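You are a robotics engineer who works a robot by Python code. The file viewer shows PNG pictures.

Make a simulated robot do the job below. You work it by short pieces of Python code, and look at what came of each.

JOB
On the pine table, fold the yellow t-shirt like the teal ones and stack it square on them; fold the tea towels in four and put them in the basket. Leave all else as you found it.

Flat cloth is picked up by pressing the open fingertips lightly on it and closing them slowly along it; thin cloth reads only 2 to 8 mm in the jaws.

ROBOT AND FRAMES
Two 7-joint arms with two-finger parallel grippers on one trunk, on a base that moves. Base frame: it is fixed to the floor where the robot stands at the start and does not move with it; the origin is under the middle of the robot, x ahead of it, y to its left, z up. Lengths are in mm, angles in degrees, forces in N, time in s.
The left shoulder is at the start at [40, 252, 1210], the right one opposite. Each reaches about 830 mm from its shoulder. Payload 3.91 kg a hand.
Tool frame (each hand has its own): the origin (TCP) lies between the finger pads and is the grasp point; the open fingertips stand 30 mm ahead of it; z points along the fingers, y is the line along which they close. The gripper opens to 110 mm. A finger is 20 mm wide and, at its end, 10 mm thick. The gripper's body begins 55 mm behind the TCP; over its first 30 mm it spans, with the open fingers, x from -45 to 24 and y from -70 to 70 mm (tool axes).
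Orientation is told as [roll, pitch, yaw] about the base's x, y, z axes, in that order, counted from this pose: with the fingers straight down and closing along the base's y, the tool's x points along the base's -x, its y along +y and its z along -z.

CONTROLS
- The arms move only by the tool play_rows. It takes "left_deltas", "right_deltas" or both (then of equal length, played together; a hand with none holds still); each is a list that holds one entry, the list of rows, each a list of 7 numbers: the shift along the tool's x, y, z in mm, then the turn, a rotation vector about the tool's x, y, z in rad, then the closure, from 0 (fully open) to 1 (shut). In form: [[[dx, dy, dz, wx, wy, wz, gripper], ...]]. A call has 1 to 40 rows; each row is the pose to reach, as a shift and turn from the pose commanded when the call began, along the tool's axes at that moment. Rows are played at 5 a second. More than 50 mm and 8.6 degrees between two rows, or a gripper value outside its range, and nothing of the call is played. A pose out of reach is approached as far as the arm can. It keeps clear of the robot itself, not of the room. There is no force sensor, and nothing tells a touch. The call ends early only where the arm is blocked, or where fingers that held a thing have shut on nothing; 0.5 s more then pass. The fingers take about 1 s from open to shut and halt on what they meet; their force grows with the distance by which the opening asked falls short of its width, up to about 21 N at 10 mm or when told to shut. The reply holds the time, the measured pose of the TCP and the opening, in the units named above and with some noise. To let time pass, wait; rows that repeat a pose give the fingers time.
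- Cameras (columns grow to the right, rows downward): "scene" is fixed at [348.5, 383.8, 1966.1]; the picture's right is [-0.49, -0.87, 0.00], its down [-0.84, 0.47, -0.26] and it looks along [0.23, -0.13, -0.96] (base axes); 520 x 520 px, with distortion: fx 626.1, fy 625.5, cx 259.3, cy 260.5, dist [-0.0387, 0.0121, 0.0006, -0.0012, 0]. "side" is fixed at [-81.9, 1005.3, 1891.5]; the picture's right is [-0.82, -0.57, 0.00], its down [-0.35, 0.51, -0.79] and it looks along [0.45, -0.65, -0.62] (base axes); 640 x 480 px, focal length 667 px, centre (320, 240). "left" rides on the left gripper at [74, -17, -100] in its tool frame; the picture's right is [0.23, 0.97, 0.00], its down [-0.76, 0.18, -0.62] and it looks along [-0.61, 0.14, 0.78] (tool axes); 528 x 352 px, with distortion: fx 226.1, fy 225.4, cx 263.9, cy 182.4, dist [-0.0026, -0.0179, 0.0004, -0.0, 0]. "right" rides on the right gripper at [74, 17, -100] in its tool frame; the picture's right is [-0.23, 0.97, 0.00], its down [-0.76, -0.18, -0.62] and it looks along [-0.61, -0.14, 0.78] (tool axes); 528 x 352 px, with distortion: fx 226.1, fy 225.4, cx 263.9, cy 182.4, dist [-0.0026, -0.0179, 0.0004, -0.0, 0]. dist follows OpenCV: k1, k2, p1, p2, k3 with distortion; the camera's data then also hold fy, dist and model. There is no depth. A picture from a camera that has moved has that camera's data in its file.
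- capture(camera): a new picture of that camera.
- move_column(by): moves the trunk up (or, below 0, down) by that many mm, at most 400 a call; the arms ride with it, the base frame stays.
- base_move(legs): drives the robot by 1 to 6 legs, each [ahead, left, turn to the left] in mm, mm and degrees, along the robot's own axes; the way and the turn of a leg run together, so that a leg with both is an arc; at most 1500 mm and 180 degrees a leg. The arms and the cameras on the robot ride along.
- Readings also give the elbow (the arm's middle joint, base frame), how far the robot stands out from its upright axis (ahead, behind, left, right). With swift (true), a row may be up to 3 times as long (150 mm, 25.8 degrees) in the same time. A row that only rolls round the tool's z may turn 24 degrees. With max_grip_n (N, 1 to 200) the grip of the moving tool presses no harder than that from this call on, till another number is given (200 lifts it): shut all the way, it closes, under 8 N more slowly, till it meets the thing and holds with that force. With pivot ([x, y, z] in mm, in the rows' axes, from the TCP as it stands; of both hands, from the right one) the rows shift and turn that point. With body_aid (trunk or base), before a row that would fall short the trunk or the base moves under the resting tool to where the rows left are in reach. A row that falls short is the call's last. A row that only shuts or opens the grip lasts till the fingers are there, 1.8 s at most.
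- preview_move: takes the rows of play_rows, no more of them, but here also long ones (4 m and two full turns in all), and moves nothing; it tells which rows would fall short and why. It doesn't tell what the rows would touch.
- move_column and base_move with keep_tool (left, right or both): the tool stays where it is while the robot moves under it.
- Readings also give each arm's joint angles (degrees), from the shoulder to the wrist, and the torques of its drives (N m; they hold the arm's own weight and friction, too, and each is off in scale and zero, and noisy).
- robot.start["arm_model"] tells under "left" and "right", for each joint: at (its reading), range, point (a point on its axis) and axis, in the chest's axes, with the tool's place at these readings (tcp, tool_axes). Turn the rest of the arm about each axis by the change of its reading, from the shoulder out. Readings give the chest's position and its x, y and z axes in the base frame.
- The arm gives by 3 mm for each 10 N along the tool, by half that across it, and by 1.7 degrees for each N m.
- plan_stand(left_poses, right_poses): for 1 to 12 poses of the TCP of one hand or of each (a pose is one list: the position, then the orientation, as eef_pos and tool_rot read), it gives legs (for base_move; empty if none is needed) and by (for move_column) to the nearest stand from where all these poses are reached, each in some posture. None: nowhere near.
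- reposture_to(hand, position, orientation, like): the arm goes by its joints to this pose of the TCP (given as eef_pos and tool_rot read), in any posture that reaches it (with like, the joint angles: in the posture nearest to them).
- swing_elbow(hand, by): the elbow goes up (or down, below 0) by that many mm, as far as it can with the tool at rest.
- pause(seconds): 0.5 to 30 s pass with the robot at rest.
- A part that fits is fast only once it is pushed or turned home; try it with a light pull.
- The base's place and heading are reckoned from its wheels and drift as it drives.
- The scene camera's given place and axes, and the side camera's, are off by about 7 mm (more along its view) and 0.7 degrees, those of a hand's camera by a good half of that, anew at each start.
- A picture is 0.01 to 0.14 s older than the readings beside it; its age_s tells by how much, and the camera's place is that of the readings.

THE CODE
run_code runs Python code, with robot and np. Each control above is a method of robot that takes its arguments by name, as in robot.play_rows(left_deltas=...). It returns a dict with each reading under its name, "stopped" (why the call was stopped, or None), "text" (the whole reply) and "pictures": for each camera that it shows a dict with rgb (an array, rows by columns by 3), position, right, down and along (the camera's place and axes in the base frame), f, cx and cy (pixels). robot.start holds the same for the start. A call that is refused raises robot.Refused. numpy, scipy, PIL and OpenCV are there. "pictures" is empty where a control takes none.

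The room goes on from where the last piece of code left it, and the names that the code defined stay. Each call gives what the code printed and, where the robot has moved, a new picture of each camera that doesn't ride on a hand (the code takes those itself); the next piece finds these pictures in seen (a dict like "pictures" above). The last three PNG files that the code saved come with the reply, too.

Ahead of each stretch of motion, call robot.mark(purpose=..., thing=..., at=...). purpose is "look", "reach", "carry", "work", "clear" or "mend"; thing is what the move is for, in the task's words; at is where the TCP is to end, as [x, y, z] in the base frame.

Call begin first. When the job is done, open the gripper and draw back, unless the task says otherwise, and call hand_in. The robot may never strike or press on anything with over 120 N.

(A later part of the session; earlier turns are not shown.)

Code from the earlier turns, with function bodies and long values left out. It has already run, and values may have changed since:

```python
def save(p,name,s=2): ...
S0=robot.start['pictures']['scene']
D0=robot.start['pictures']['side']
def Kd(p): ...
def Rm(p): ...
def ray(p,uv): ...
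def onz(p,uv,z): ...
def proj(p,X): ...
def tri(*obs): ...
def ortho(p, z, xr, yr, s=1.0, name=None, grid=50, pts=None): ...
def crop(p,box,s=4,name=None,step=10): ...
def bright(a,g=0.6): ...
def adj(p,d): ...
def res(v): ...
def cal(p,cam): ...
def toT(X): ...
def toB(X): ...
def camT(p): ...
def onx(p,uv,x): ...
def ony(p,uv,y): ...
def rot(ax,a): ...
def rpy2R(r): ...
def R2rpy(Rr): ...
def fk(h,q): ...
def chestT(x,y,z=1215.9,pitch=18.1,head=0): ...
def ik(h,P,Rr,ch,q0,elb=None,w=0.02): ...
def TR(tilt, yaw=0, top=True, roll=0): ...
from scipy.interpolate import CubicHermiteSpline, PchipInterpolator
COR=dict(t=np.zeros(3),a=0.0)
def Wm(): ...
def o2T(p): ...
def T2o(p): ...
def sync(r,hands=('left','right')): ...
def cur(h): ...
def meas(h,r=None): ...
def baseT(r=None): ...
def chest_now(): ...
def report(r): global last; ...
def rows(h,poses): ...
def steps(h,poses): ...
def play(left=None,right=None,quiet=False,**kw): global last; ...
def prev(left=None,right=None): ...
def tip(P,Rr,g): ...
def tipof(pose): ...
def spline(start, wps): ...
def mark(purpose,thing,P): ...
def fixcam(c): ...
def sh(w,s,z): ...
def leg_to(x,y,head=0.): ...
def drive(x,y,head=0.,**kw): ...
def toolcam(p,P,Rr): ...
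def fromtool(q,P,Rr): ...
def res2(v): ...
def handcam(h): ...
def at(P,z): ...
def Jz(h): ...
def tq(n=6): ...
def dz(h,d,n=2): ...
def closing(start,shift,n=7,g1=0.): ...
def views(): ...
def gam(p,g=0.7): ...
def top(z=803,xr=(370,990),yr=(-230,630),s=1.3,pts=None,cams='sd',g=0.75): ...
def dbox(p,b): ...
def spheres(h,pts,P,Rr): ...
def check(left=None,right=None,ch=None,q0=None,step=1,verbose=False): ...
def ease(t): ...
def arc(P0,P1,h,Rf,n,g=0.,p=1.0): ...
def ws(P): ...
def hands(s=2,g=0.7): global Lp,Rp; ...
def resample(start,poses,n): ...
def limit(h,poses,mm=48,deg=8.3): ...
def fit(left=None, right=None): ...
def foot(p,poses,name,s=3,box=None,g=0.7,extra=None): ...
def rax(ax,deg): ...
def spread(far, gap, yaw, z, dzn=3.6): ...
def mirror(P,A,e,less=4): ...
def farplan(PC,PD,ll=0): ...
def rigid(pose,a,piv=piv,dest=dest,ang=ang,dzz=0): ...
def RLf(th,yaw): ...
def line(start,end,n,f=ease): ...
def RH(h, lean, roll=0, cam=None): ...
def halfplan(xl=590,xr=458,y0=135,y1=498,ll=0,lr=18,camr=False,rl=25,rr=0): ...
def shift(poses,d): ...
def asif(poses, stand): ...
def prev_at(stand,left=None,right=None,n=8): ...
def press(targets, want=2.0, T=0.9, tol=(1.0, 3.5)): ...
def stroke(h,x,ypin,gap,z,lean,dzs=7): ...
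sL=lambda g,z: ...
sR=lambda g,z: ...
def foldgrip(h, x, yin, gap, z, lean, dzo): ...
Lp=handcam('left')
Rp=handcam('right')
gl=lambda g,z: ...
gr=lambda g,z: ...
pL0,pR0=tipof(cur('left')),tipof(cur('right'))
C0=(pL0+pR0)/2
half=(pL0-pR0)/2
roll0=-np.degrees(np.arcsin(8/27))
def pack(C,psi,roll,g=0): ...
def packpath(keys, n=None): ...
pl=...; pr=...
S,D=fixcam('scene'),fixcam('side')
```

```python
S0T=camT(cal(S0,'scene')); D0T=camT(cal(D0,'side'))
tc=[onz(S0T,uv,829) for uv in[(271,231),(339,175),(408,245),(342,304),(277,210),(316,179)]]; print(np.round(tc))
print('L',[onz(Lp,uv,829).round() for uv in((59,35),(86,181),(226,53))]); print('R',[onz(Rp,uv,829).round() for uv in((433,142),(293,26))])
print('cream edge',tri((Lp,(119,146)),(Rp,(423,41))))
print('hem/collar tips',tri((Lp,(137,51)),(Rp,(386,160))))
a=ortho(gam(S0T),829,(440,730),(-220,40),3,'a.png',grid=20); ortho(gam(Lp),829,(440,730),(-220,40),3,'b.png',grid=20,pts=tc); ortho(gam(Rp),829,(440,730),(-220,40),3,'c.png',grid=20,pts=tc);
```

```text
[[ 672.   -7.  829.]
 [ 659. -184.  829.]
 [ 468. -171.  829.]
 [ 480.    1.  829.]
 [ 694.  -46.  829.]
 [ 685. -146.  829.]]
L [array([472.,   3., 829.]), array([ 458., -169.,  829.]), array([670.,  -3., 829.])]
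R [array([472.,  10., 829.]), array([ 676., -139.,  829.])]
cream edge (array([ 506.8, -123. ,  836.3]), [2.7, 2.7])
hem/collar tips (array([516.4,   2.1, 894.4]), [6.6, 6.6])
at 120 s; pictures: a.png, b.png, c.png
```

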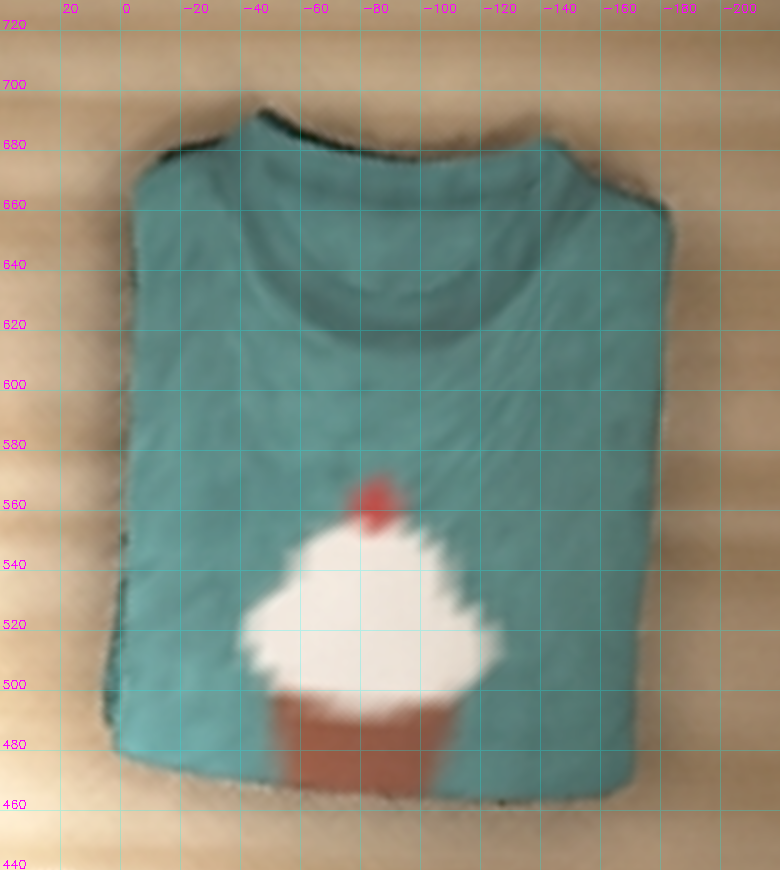

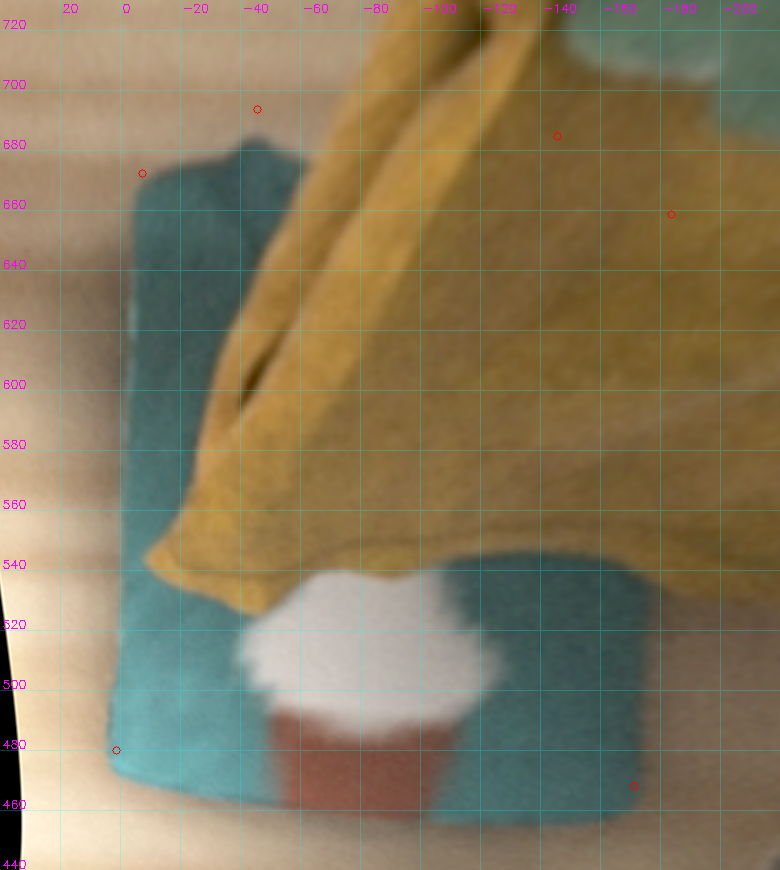

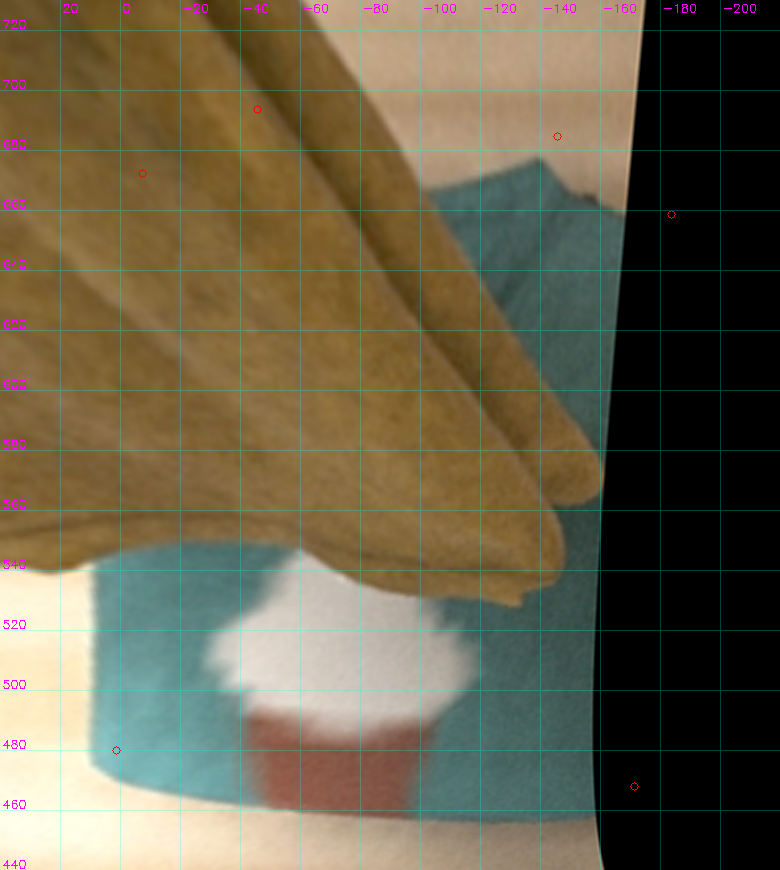

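```python
COR['t']=COR['t']+np.array([7,-3,0.])
pL,pR=tipof(cur('left')),tipof(cur('right')); C1=(pL+pR)/2; print(C1, np.degrees(np.arctan2(*(pL-pR)[1::-1])))
psi_now=np.degrees(np.arctan2(*(pL-pR)[1::-1]))-np.degrees(np.arctan2(half[1],half[0]))
PSI=87.2-np.degrees(np.arctan2(half[1],half[0]))
yc=lambda x: -85-(x-470)*0.048
keys=[(0,*C1,psi_now,42),(1.3,650,yc(650),1052,PSI,62),(2.3,716,yc(716),1036,PSI,68),(3.0,706,yc(706),1015,PSI,68),(4.2,630,yc(630),941,PSI,64),(5.5,548,yc(548),862,PSI,60),(6.4,512,yc(512),851,PSI,60)]
pl,pr=packpath(keys); check(pl,pr); prev(pl,pr)
```

```text
[ 546.25151645  -89.74962471 1058.14849768] 88.54583198399179
left ikerr 0.0 {'shelf': (33, 'body', 10), 'upper': (335, 'fore', 0), 'wall': (315, 'body', 11), 'table': (31, 'body', 31)} qmin [  85.   15. -124.  111.   -2. -109.   13.] qmax [112.  23. -92. 133.  53. -85.  29.]
right ikerr 0.0 {'shelf': (39, 'body', 11), 'upper': (298, 'fore', 0), 'wall': (321, 'body', 11), 'table': (31, 'body', 31)} qmin [  90.   16. -131.  117.   -7. -102.   26.] qmax [ 125.   29. -104.  140.   50.  -74.   40.]
arm-arm (38, 'wrist', 'wrist', 0)
left rows 32 max step [20.4  4.2]
right rows 32 max step [20.1  4.2]
every row is in reach
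at 120 s; pictures: scene, side
```

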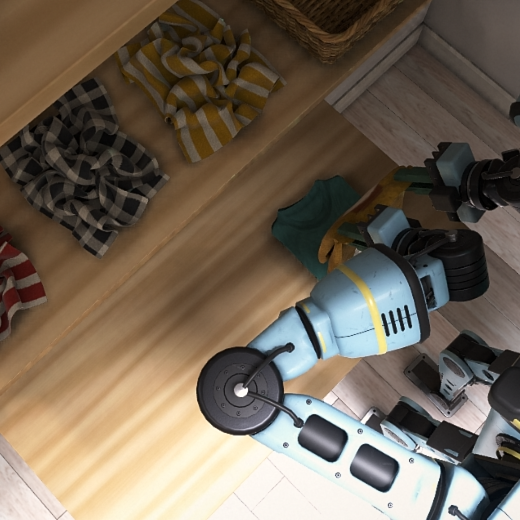

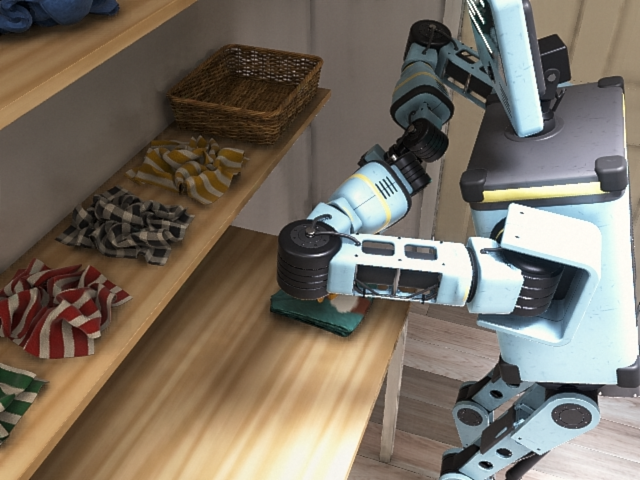

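```python
keys=[(0,*C1,psi_now,42),(1.2,645,yc(645),1050,PSI,58),(2.2,704,yc(704),1028,PSI,62),(2.8,696,yc(696),1008,PSI,62),(4.0,622,yc(622),938,PSI,60),(5.6,535,yc(535),856,PSI,58)]
pl,pr=packpath(keys); check(pl,pr)
mark('carry','yellow t-shirt',pl[-1][0])
r=play(pl,pr); hands(1.5)
S=fixcam('scene'); ortho(gam(S),845,(420,760),(-220,40),3,'a.png',grid=20,pts=tc);
```

```text
left ikerr 0.0 {'shelf': (35, 'body', 10), 'upper': (335, 'fore', 0), 'wall': (318, 'body', 10), 'table': (40, 'body', 27)} qmin [  88.   17. -122.  112.    2. -105.   10.] qmax [112.  23. -92. 133.  53. -85.  28.]
right ikerr 0.0 {'shelf': (41, 'body', 10), 'upper': (298, 'fore', 0), 'wall': (324, 'body', 10), 'table': (40, 'body', 27)} qmin [  93.   18. -129.  118.   -3.  -97.   23.] qmax [ 125.   29. -104.  140.   50.  -72.   39.]
arm-arm (38, 'wrist', 'wrist', 0)
t 125.7 stopped None base [127.9 -97.3   0.7] chest z 1216.4
  left tip [538.2 -28.7 856.2] err [ 0.1 -0.9  0.1] ang 0.4 gap 8.8 elb [ 467.  227. 1086.] q [  88   16 -123  123    2 -104   29] tq [12.06, 0.31, 4.16, 3.01, -0.23, -0.78, 0.12]
  right tip [ 531.9 -149.   855.8] err [-0.1 -0.4 -0.2] ang 0.3 gap 8.8 elb [ 479. -425. 1106.] q [  93   18 -129  127   -3  -96   40] tq [11.54, 0.84, 5.86, 4.0, -0.26, -1.01, -0.28]
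at 127 s; pictures: scene, side, l.png, r.png, a.png
```

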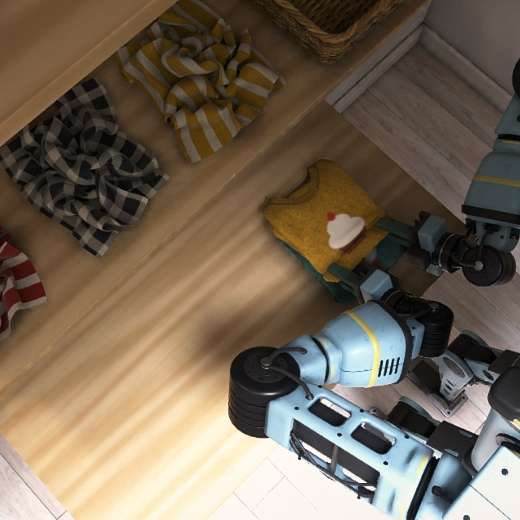

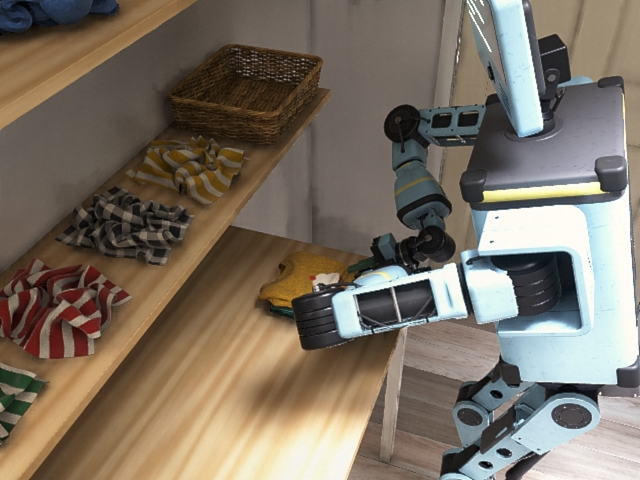

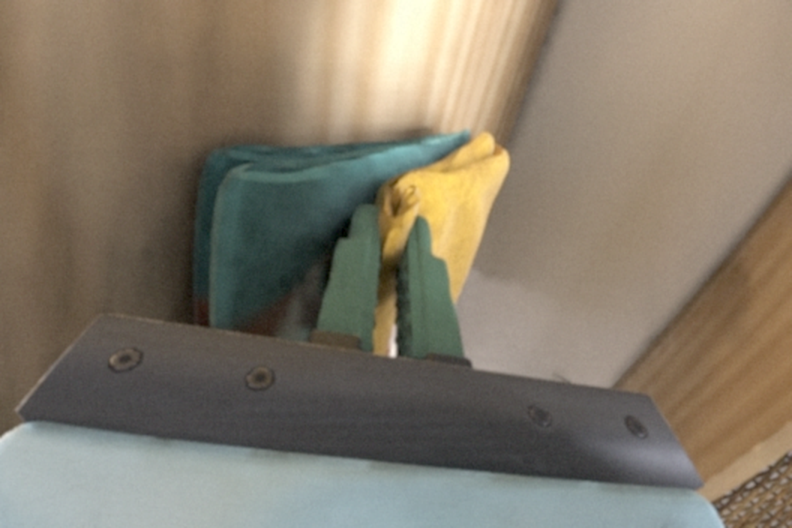

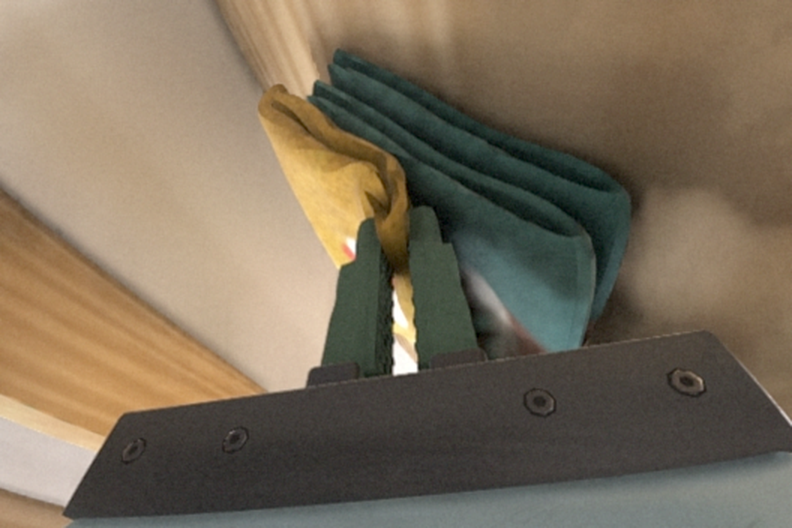

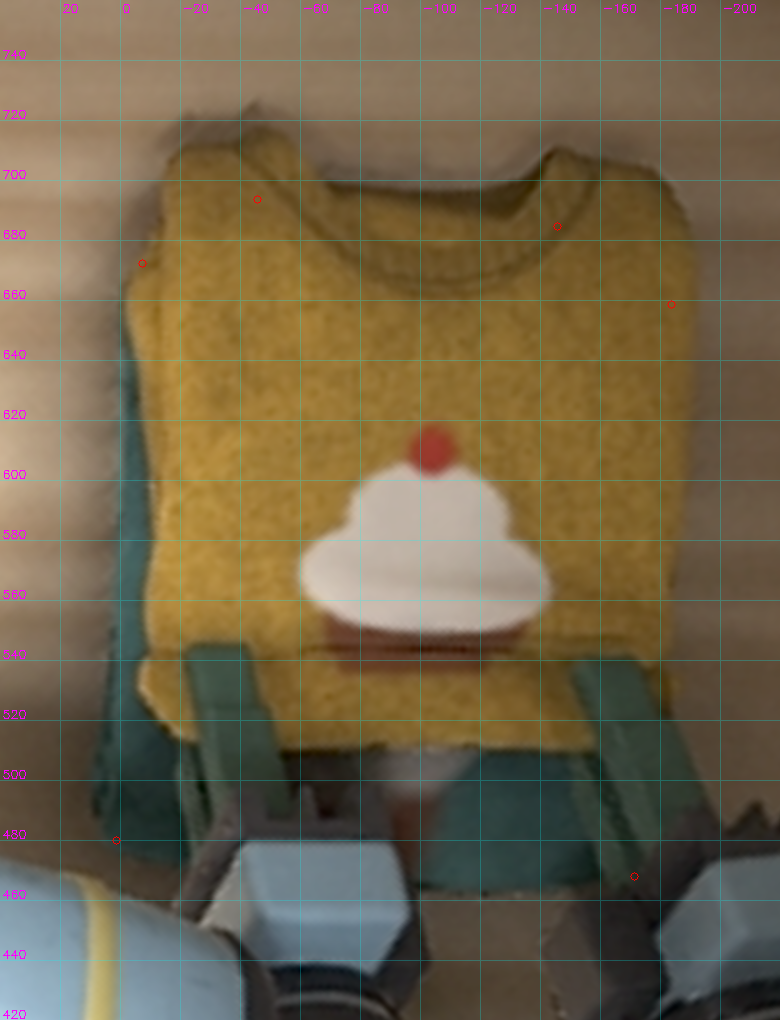

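```python
Cn=np.array([535,yc(535),856.]); Ce=np.array([510,-81.5,852.])
pl,pr=packpath([(0,*Cn,PSI,58),(1.2,*Ce,PSI,58)])
r=play(pl,pr,quiet=True)
mark('clear','yellow t-shirt',pl[-1][0]+[-60,0,50])
def release(pose,gap=30,back=62):
    P,Rr,g=pose; up=Rr[:,1]*np.sign(Rr[2,1]); a=(P+up*(gap-9)/2,Rr,gap)
    return spline(pose,[(0.8,a)])+spline(a,[(1.2,(a[0]-Rr[:,2]*back+[0,0,-6],Rr,gap+6))])
r=play(release(cur('left')),release(cur('right'))); hands(1.5)
S=fixcam('scene'); ortho(gam(S),848,(420,760),(-220,40),3,'a.png',grid=20,pts=tc);
```

```text
t 131.2 stopped None base [127.9 -97.3   0.7] chest z 1216.6
  left tip [465.9 -22.5 887.6] err [0.1 0.7 0. ] ang 0.1 gap 36.4 elb [374. 263. 973.] q [  61   23 -102  135  -22 -115    0] tq [9.24, -0.39, 3.25, 5.61, -0.84, -0.01, 0.13]
  right tip [ 460.  -152.   886.9] err [-0.3 -0.2 -0. ] ang 0.2 gap 34.3 elb [ 456. -428. 1056.] q [  82   19 -124  138  -11 -112   30] tq [9.85, -0.32, 5.79, 5.41, -0.84, -0.46, -0.27]
at 131 s; pictures: scene, side, l.png, r.png, a.png
```

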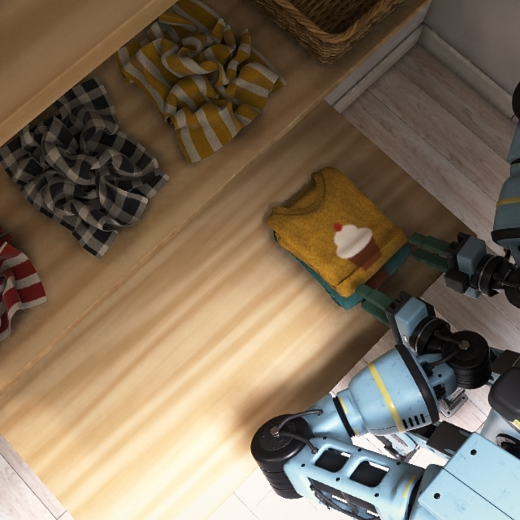

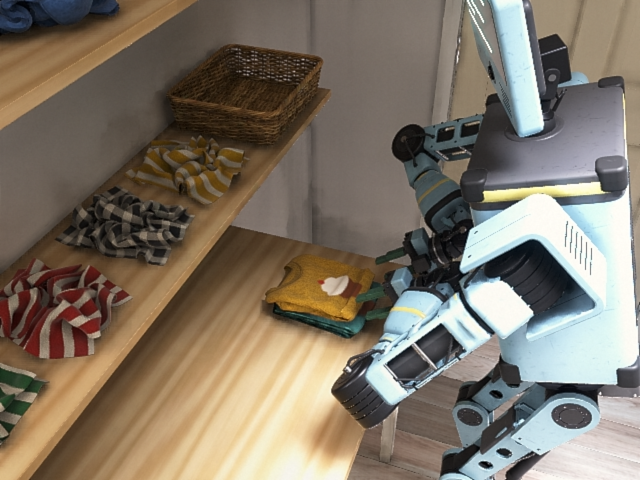

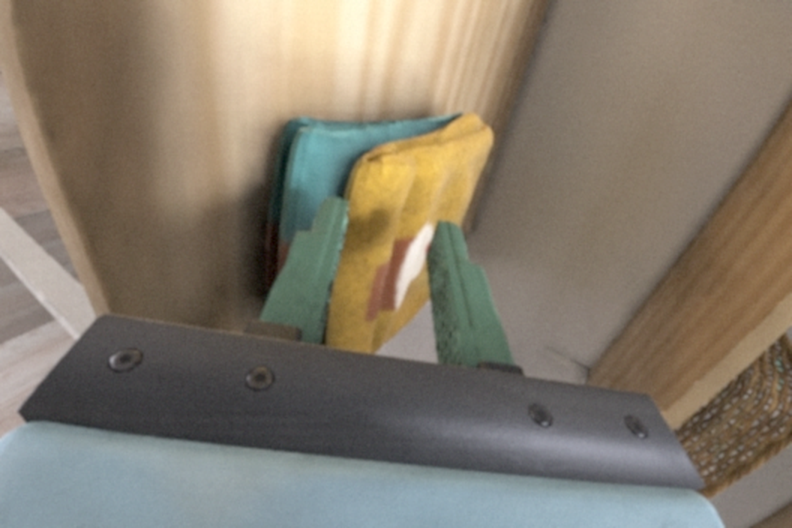

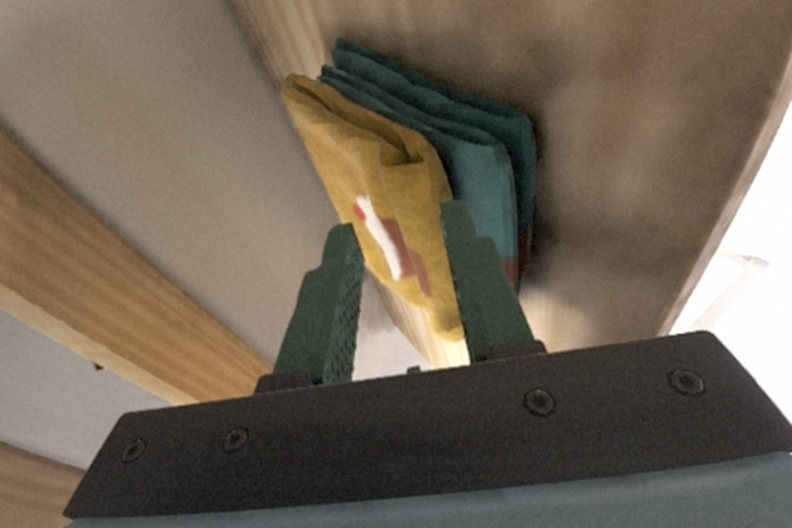

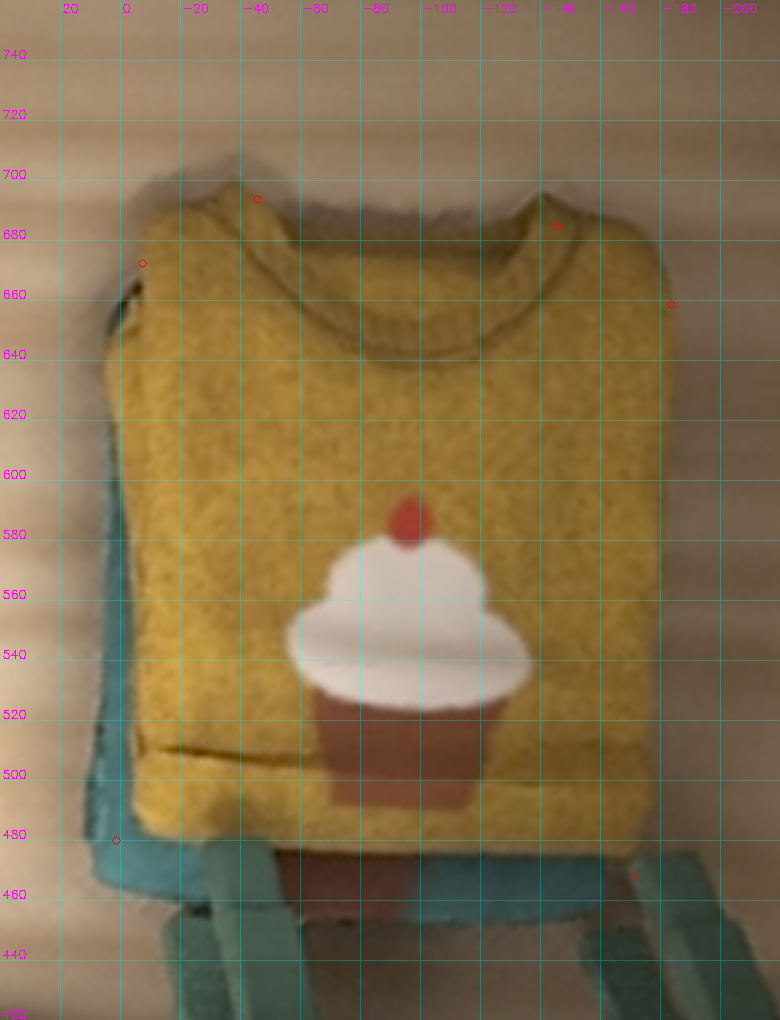

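```python
crop(gam(Rp,0.6)['rgb'],(175,15,375,240),5,'r.png'); crop(gam(Lp,0.9)['rgb'],(160,60,345,245),6,'l.png')
D=fixcam('side'); crop(gam(D,0.6)['rgb'],(255,240,395,350),8,'d.png');
```

```text
at 131 s; pictures: r.png, l.png, d.png
```

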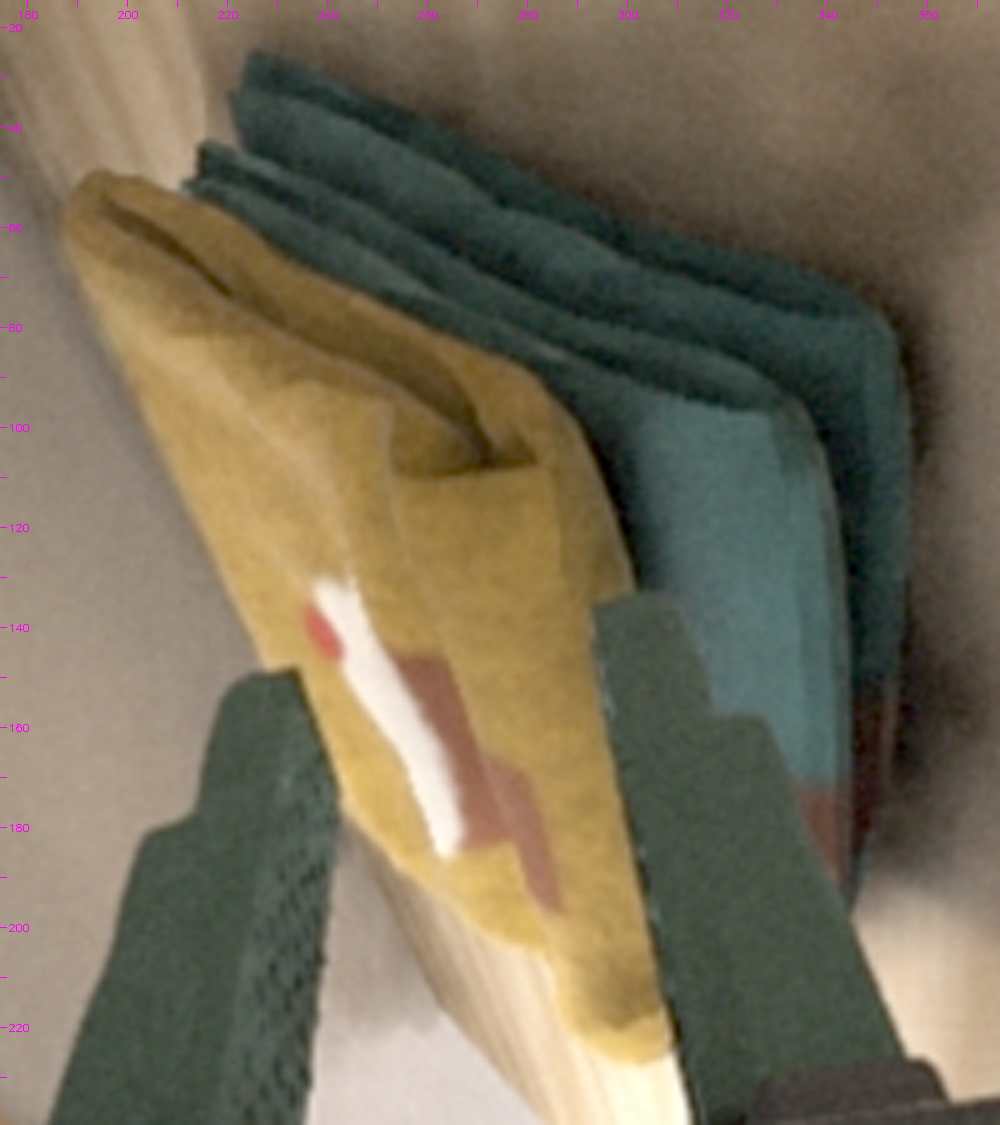

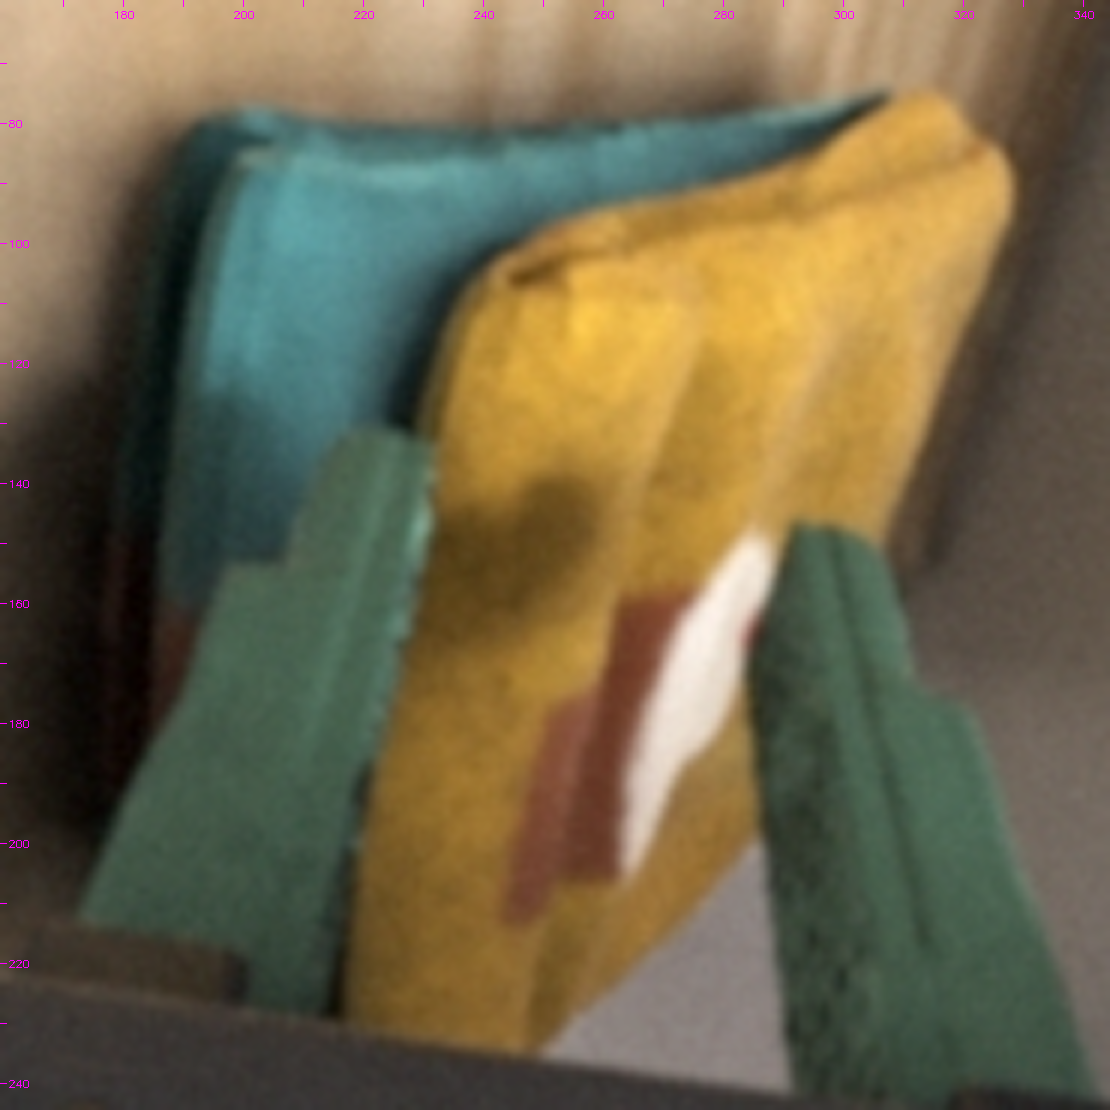

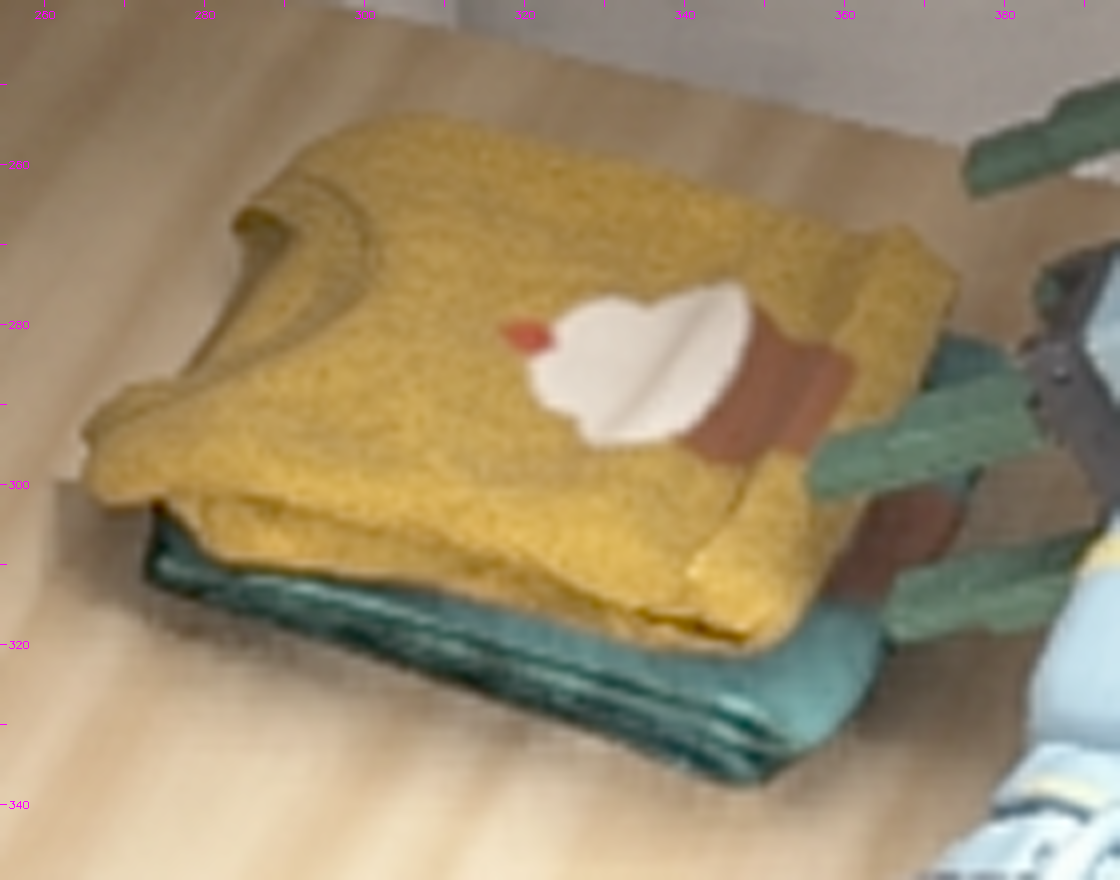

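```python
Cg=np.array([491,-86,853.])
gL_,gR_=pack(Cg,PSI,60,32)
pl=spline(cur('left'),[(0.9,(gL_[0]+[-24,0,3],gL_[1],32)),(0.8,gL_)]); pr=spline(cur('right'),[(0.9,(gR_[0]+[-24,0,3],gR_[1],32)),(0.8,gR_)])
check(pl,pr,step=2); prev(pl,pr)
mark('mend','yellow t-shirt',gL_[0])
r=play(pl,pr); hands(1.5)
```

```text
left ikerr 0.0 {'shelf': (298, 'body', 7), 'upper': (576, 'upper', 7), 'wall': (527, 'body', 7), 'table': (34, 'body', 7)} qmin [  59.   23. -106.  127.  -26. -113.    1.] qmax [  61.   24. -103.  133.  -23. -107.    4.]
right ikerr 0.0 {'shelf': (196, 'fore', 7), 'upper': (506, 'fore', 7), 'wall': (468, 'fore', 7), 'table': (36, 'body', 7)} qmin [  80.   17. -127.  130.  -15. -111.   31.] qmax [  82.   19. -126.  135.  -12. -105.   33.]
arm-arm (38, 'wrist', 'wrist', 1)
left rows 8 max step [10.8  0.7]
right rows 8 max step [10.7  0.7]
every row is in reach
t 133.1 stopped None base [127.9 -97.4   0.7] chest z 1216.5
  left tip [493.5 -25.8 854.2] err [-0.5 -0.3  1.1] ang 0.2 gap 33.0 elb [339. 275. 951.] q [  53   26  -96  127  -29 -103   -4] tq [8.53, 0.37, 3.48, 4.8, -0.45, 0.06, 0.04]
  right tip [ 487.7 -147.   852.8] err [-0.3 -0.6 -0.2] ang 0.3 gap 31.3 elb [ 429. -451. 1025.] q [  75   23 -119  130  -18 -103   24] tq [9.71, 0.29, 6.33, 6.14, -0.79, -0.4, -0.29]
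at 133 s; pictures: scene, side, l.png, r.png
```

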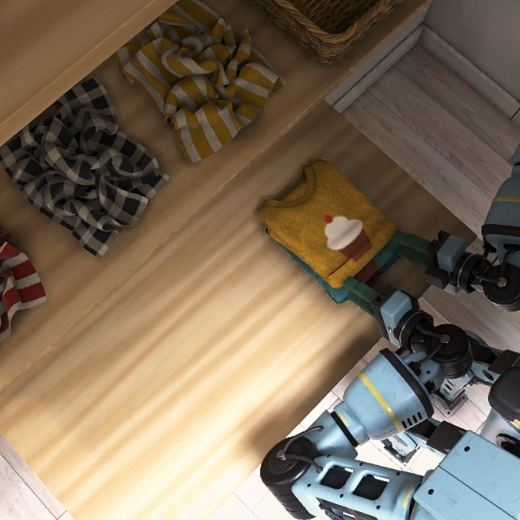

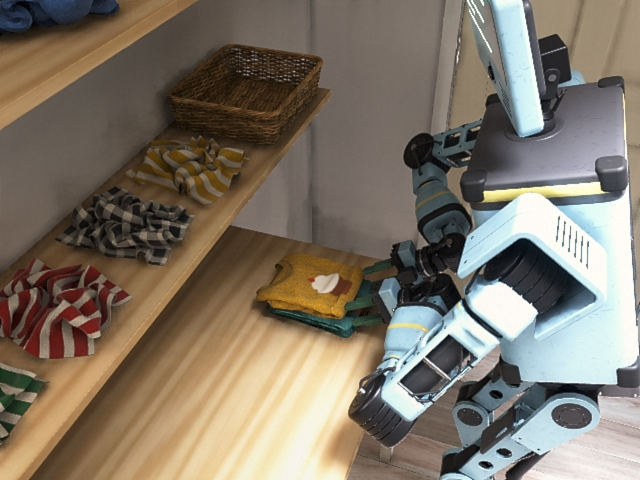

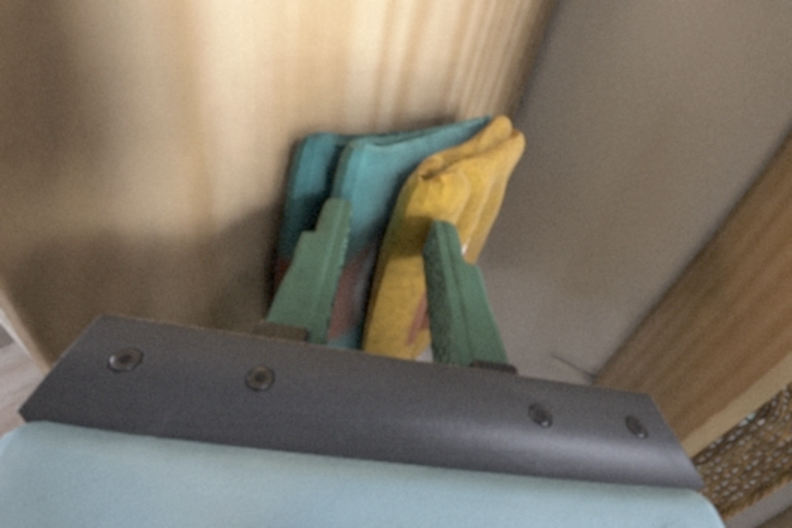

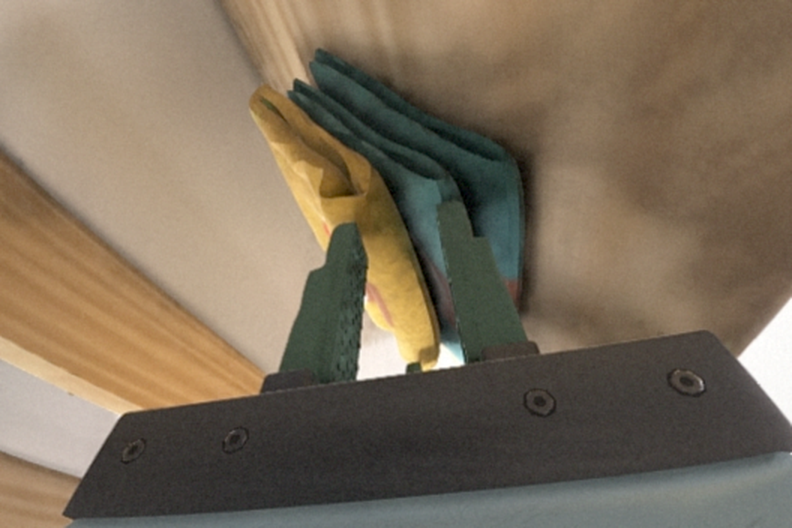

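```python
S,D=fixcam('scene'),fixcam('side')
ortho(gam(S,0.6),829,(420,760),(-230,40),3,'a.png',grid=20,pts=tc); crop(gam(D,0.6)['rgb'],(250,240,400,350),8,'d.png')
crop(gam(Rp,0.55)['rgb'],(155,15,365,255),5,'r.png');
```

```text
at 133 s; pictures: a.png, d.png, r.png
```

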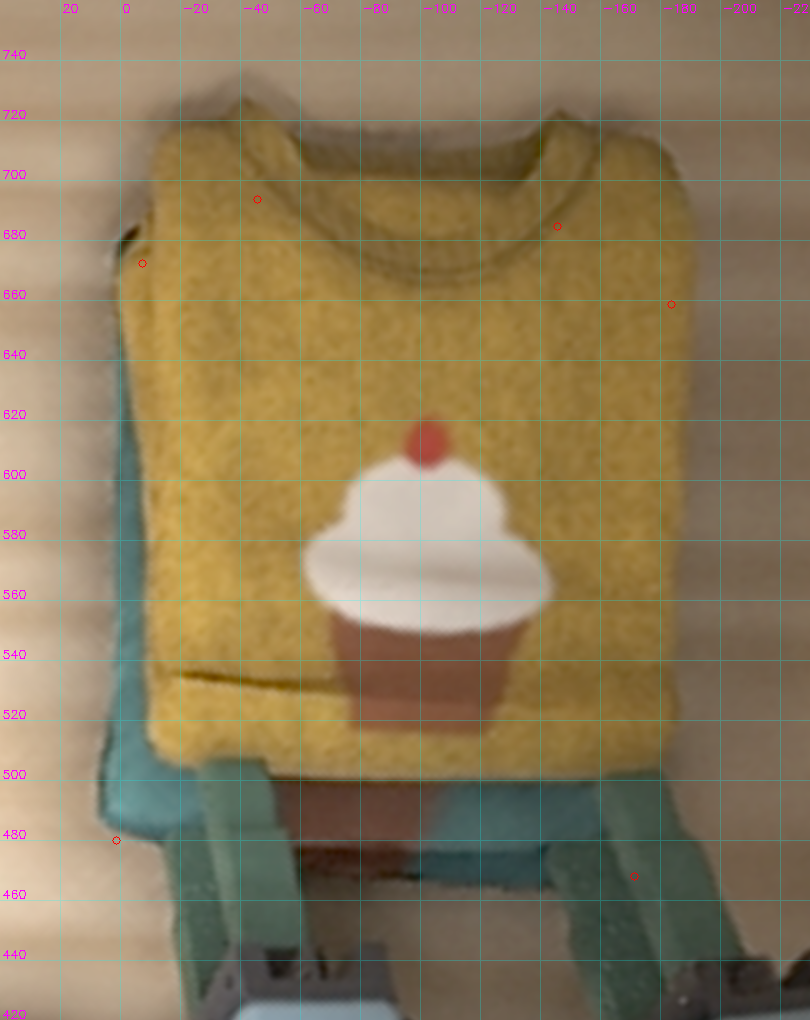

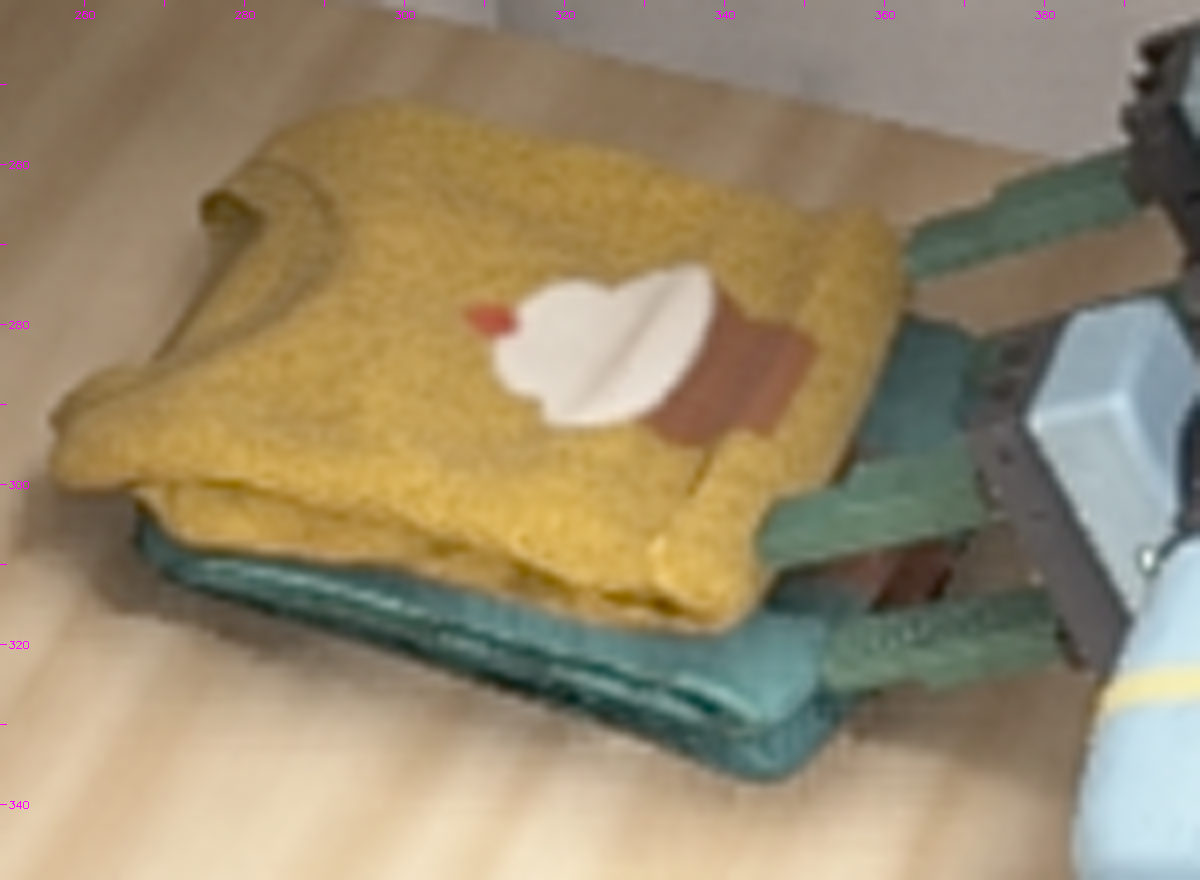

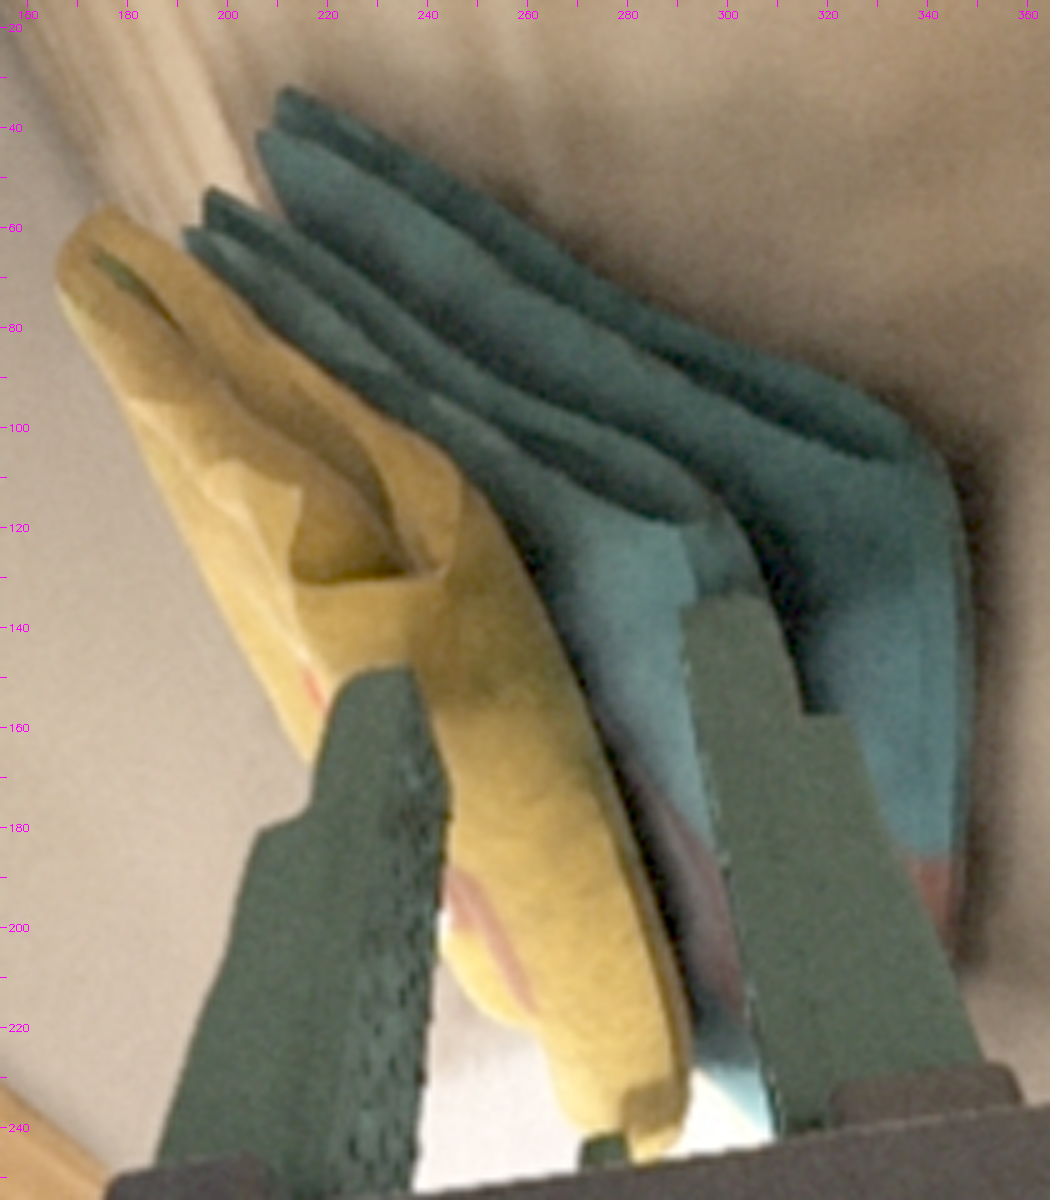

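```python
def twopt(h,y,N,F,lean):
    d=np.array(F,float)-N; roll=np.degrees(np.arctan2(d[1],d[0])); c=(np.array(F,float)+N)/2
    return tip((c[0],y,c[1]),rot('z',87.5)@RH(h,lean,roll,h=='left'),float(np.linalg.norm(d)))
qL=lambda dx,z,dzz=0,dn=0: twopt('left',-27,(470+dn,827+dzz),(535+dx,z+dzz),-3)
qR=lambda dx,z,dzz=0,dn=0: twopt('right',-143,(462+dn,827+dzz),(529+dx,z+dzz),7)
l0,r0=cur('left'),cur('right')
pl=spline(l0,[(0.7,(l0[0]+[-14,0,14],l0[1],40)),(1.4,qL(0,852,26,-6)),(0.9,qL(0,852,0,-1))])
pr=spline(r0,[(0.7,(r0[0]+[-14,0,14],r0[1],40)),(1.4,qR(0,852,26,-6)),(0.9,qR(0,852,0,-1))])
Q=fit(pl,pr); check(**Q); prev(**Q)
for p in Q['left']:
    P,Rr,g=p; c=Rr[:,1]*np.sign(Rr[0,1]); t=tipof(p); print((t-c*(g/2+10))[[0,2]].round(),(t-c*g/2)[[0,2]].round(),(t+c*g/2)[[0,2]].round())
```

```text
left ikerr 0.0 {'shelf': (204, 'body', 10), 'upper': (508, 'wrist', 10), 'wall': (441, 'body', 15), 'table': (37, 'body', 0)} qmin [  52.   25.  -96.  125.  -30. -107.  -17.] qmax [  56.   26.  -66.  134.   29. -101.   -4.]
right ikerr 0.0 {'shelf': (200, 'fore', 10), 'upper': (496, 'fore', 10), 'wall': (447, 'body', 15), 'table': (39, 'body', 0)} qmin [  75.   22. -119.  125.  -18. -107.   10.] qmax [ 81.  28. -92. 135.  42. -88.  24.]
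arm-arm (38, 'wrist', 'wrist', 0)
left rows 16 max step [8.  7.9]
right rows 16 max step [8. 8.]
every row is in reach
[478. 833.] [483. 841.] [500. 870.]
[472. 837.] [477. 846.] [495. 876.]
[467. 841.] [472. 849.] [491. 882.]
[465. 841.] [470. 849.] [491. 885.]
[463. 840.] [469. 848.] [494. 886.]
[462. 839.] [468. 847.] [500. 887.]
[459. 840.] [467. 847.] [508. 887.]
[457. 842.] [465. 848.] [517. 885.]
[456. 845.] [464. 850.] [525. 883.]
[455. 848.] [464. 852.] [531. 880.]
[455. 849.] [464. 853.] [534. 878.]
[456. 847.] [465. 851.] [535. 876.]
[457. 841.] [466. 844.] [535. 870.]
[458. 833.] [468. 836.] [535. 862.]
[459. 826.] [469. 830.] [535. 855.]
[460. 823.] [469. 827.] [535. 852.]
at 133 s; pictures: scene, side
```

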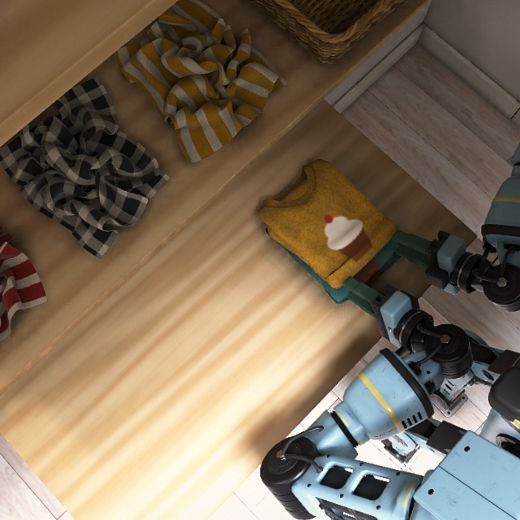

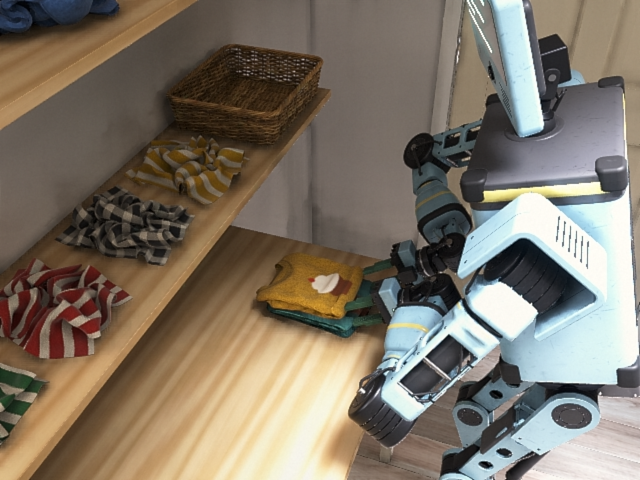

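```python
mark('mend','yellow t-shirt',pl[-1][0])
r=play(**Q); hands(1.5)
```

```text
t 137.2 stopped None base [127.9 -97.3   0.7] chest z 1216.3
  left tip [502.3 -27.3 839.7] err [ 0.2 -0.3  0.2] ang 0.3 gap 70.0 elb [346. 272. 954.] q [  51   25  -65  125   24 -102  -21] tq [10.66, -0.36, 4.0, 5.32, -0.15, 0.1, 0.11]
  right tip [ 494.7 -143.7  839.9] err [-0.3 -0.8  0.4] ang 0.2 gap 74.5 elb [ 440. -476. 1058.] q [ 79  28 -94 125  37 -87  10] tq [11.78, -0.03, 7.86, 4.64, -0.3, -0.15, -0.28]
at 137 s; pictures: scene, side, l.png, r.png
```

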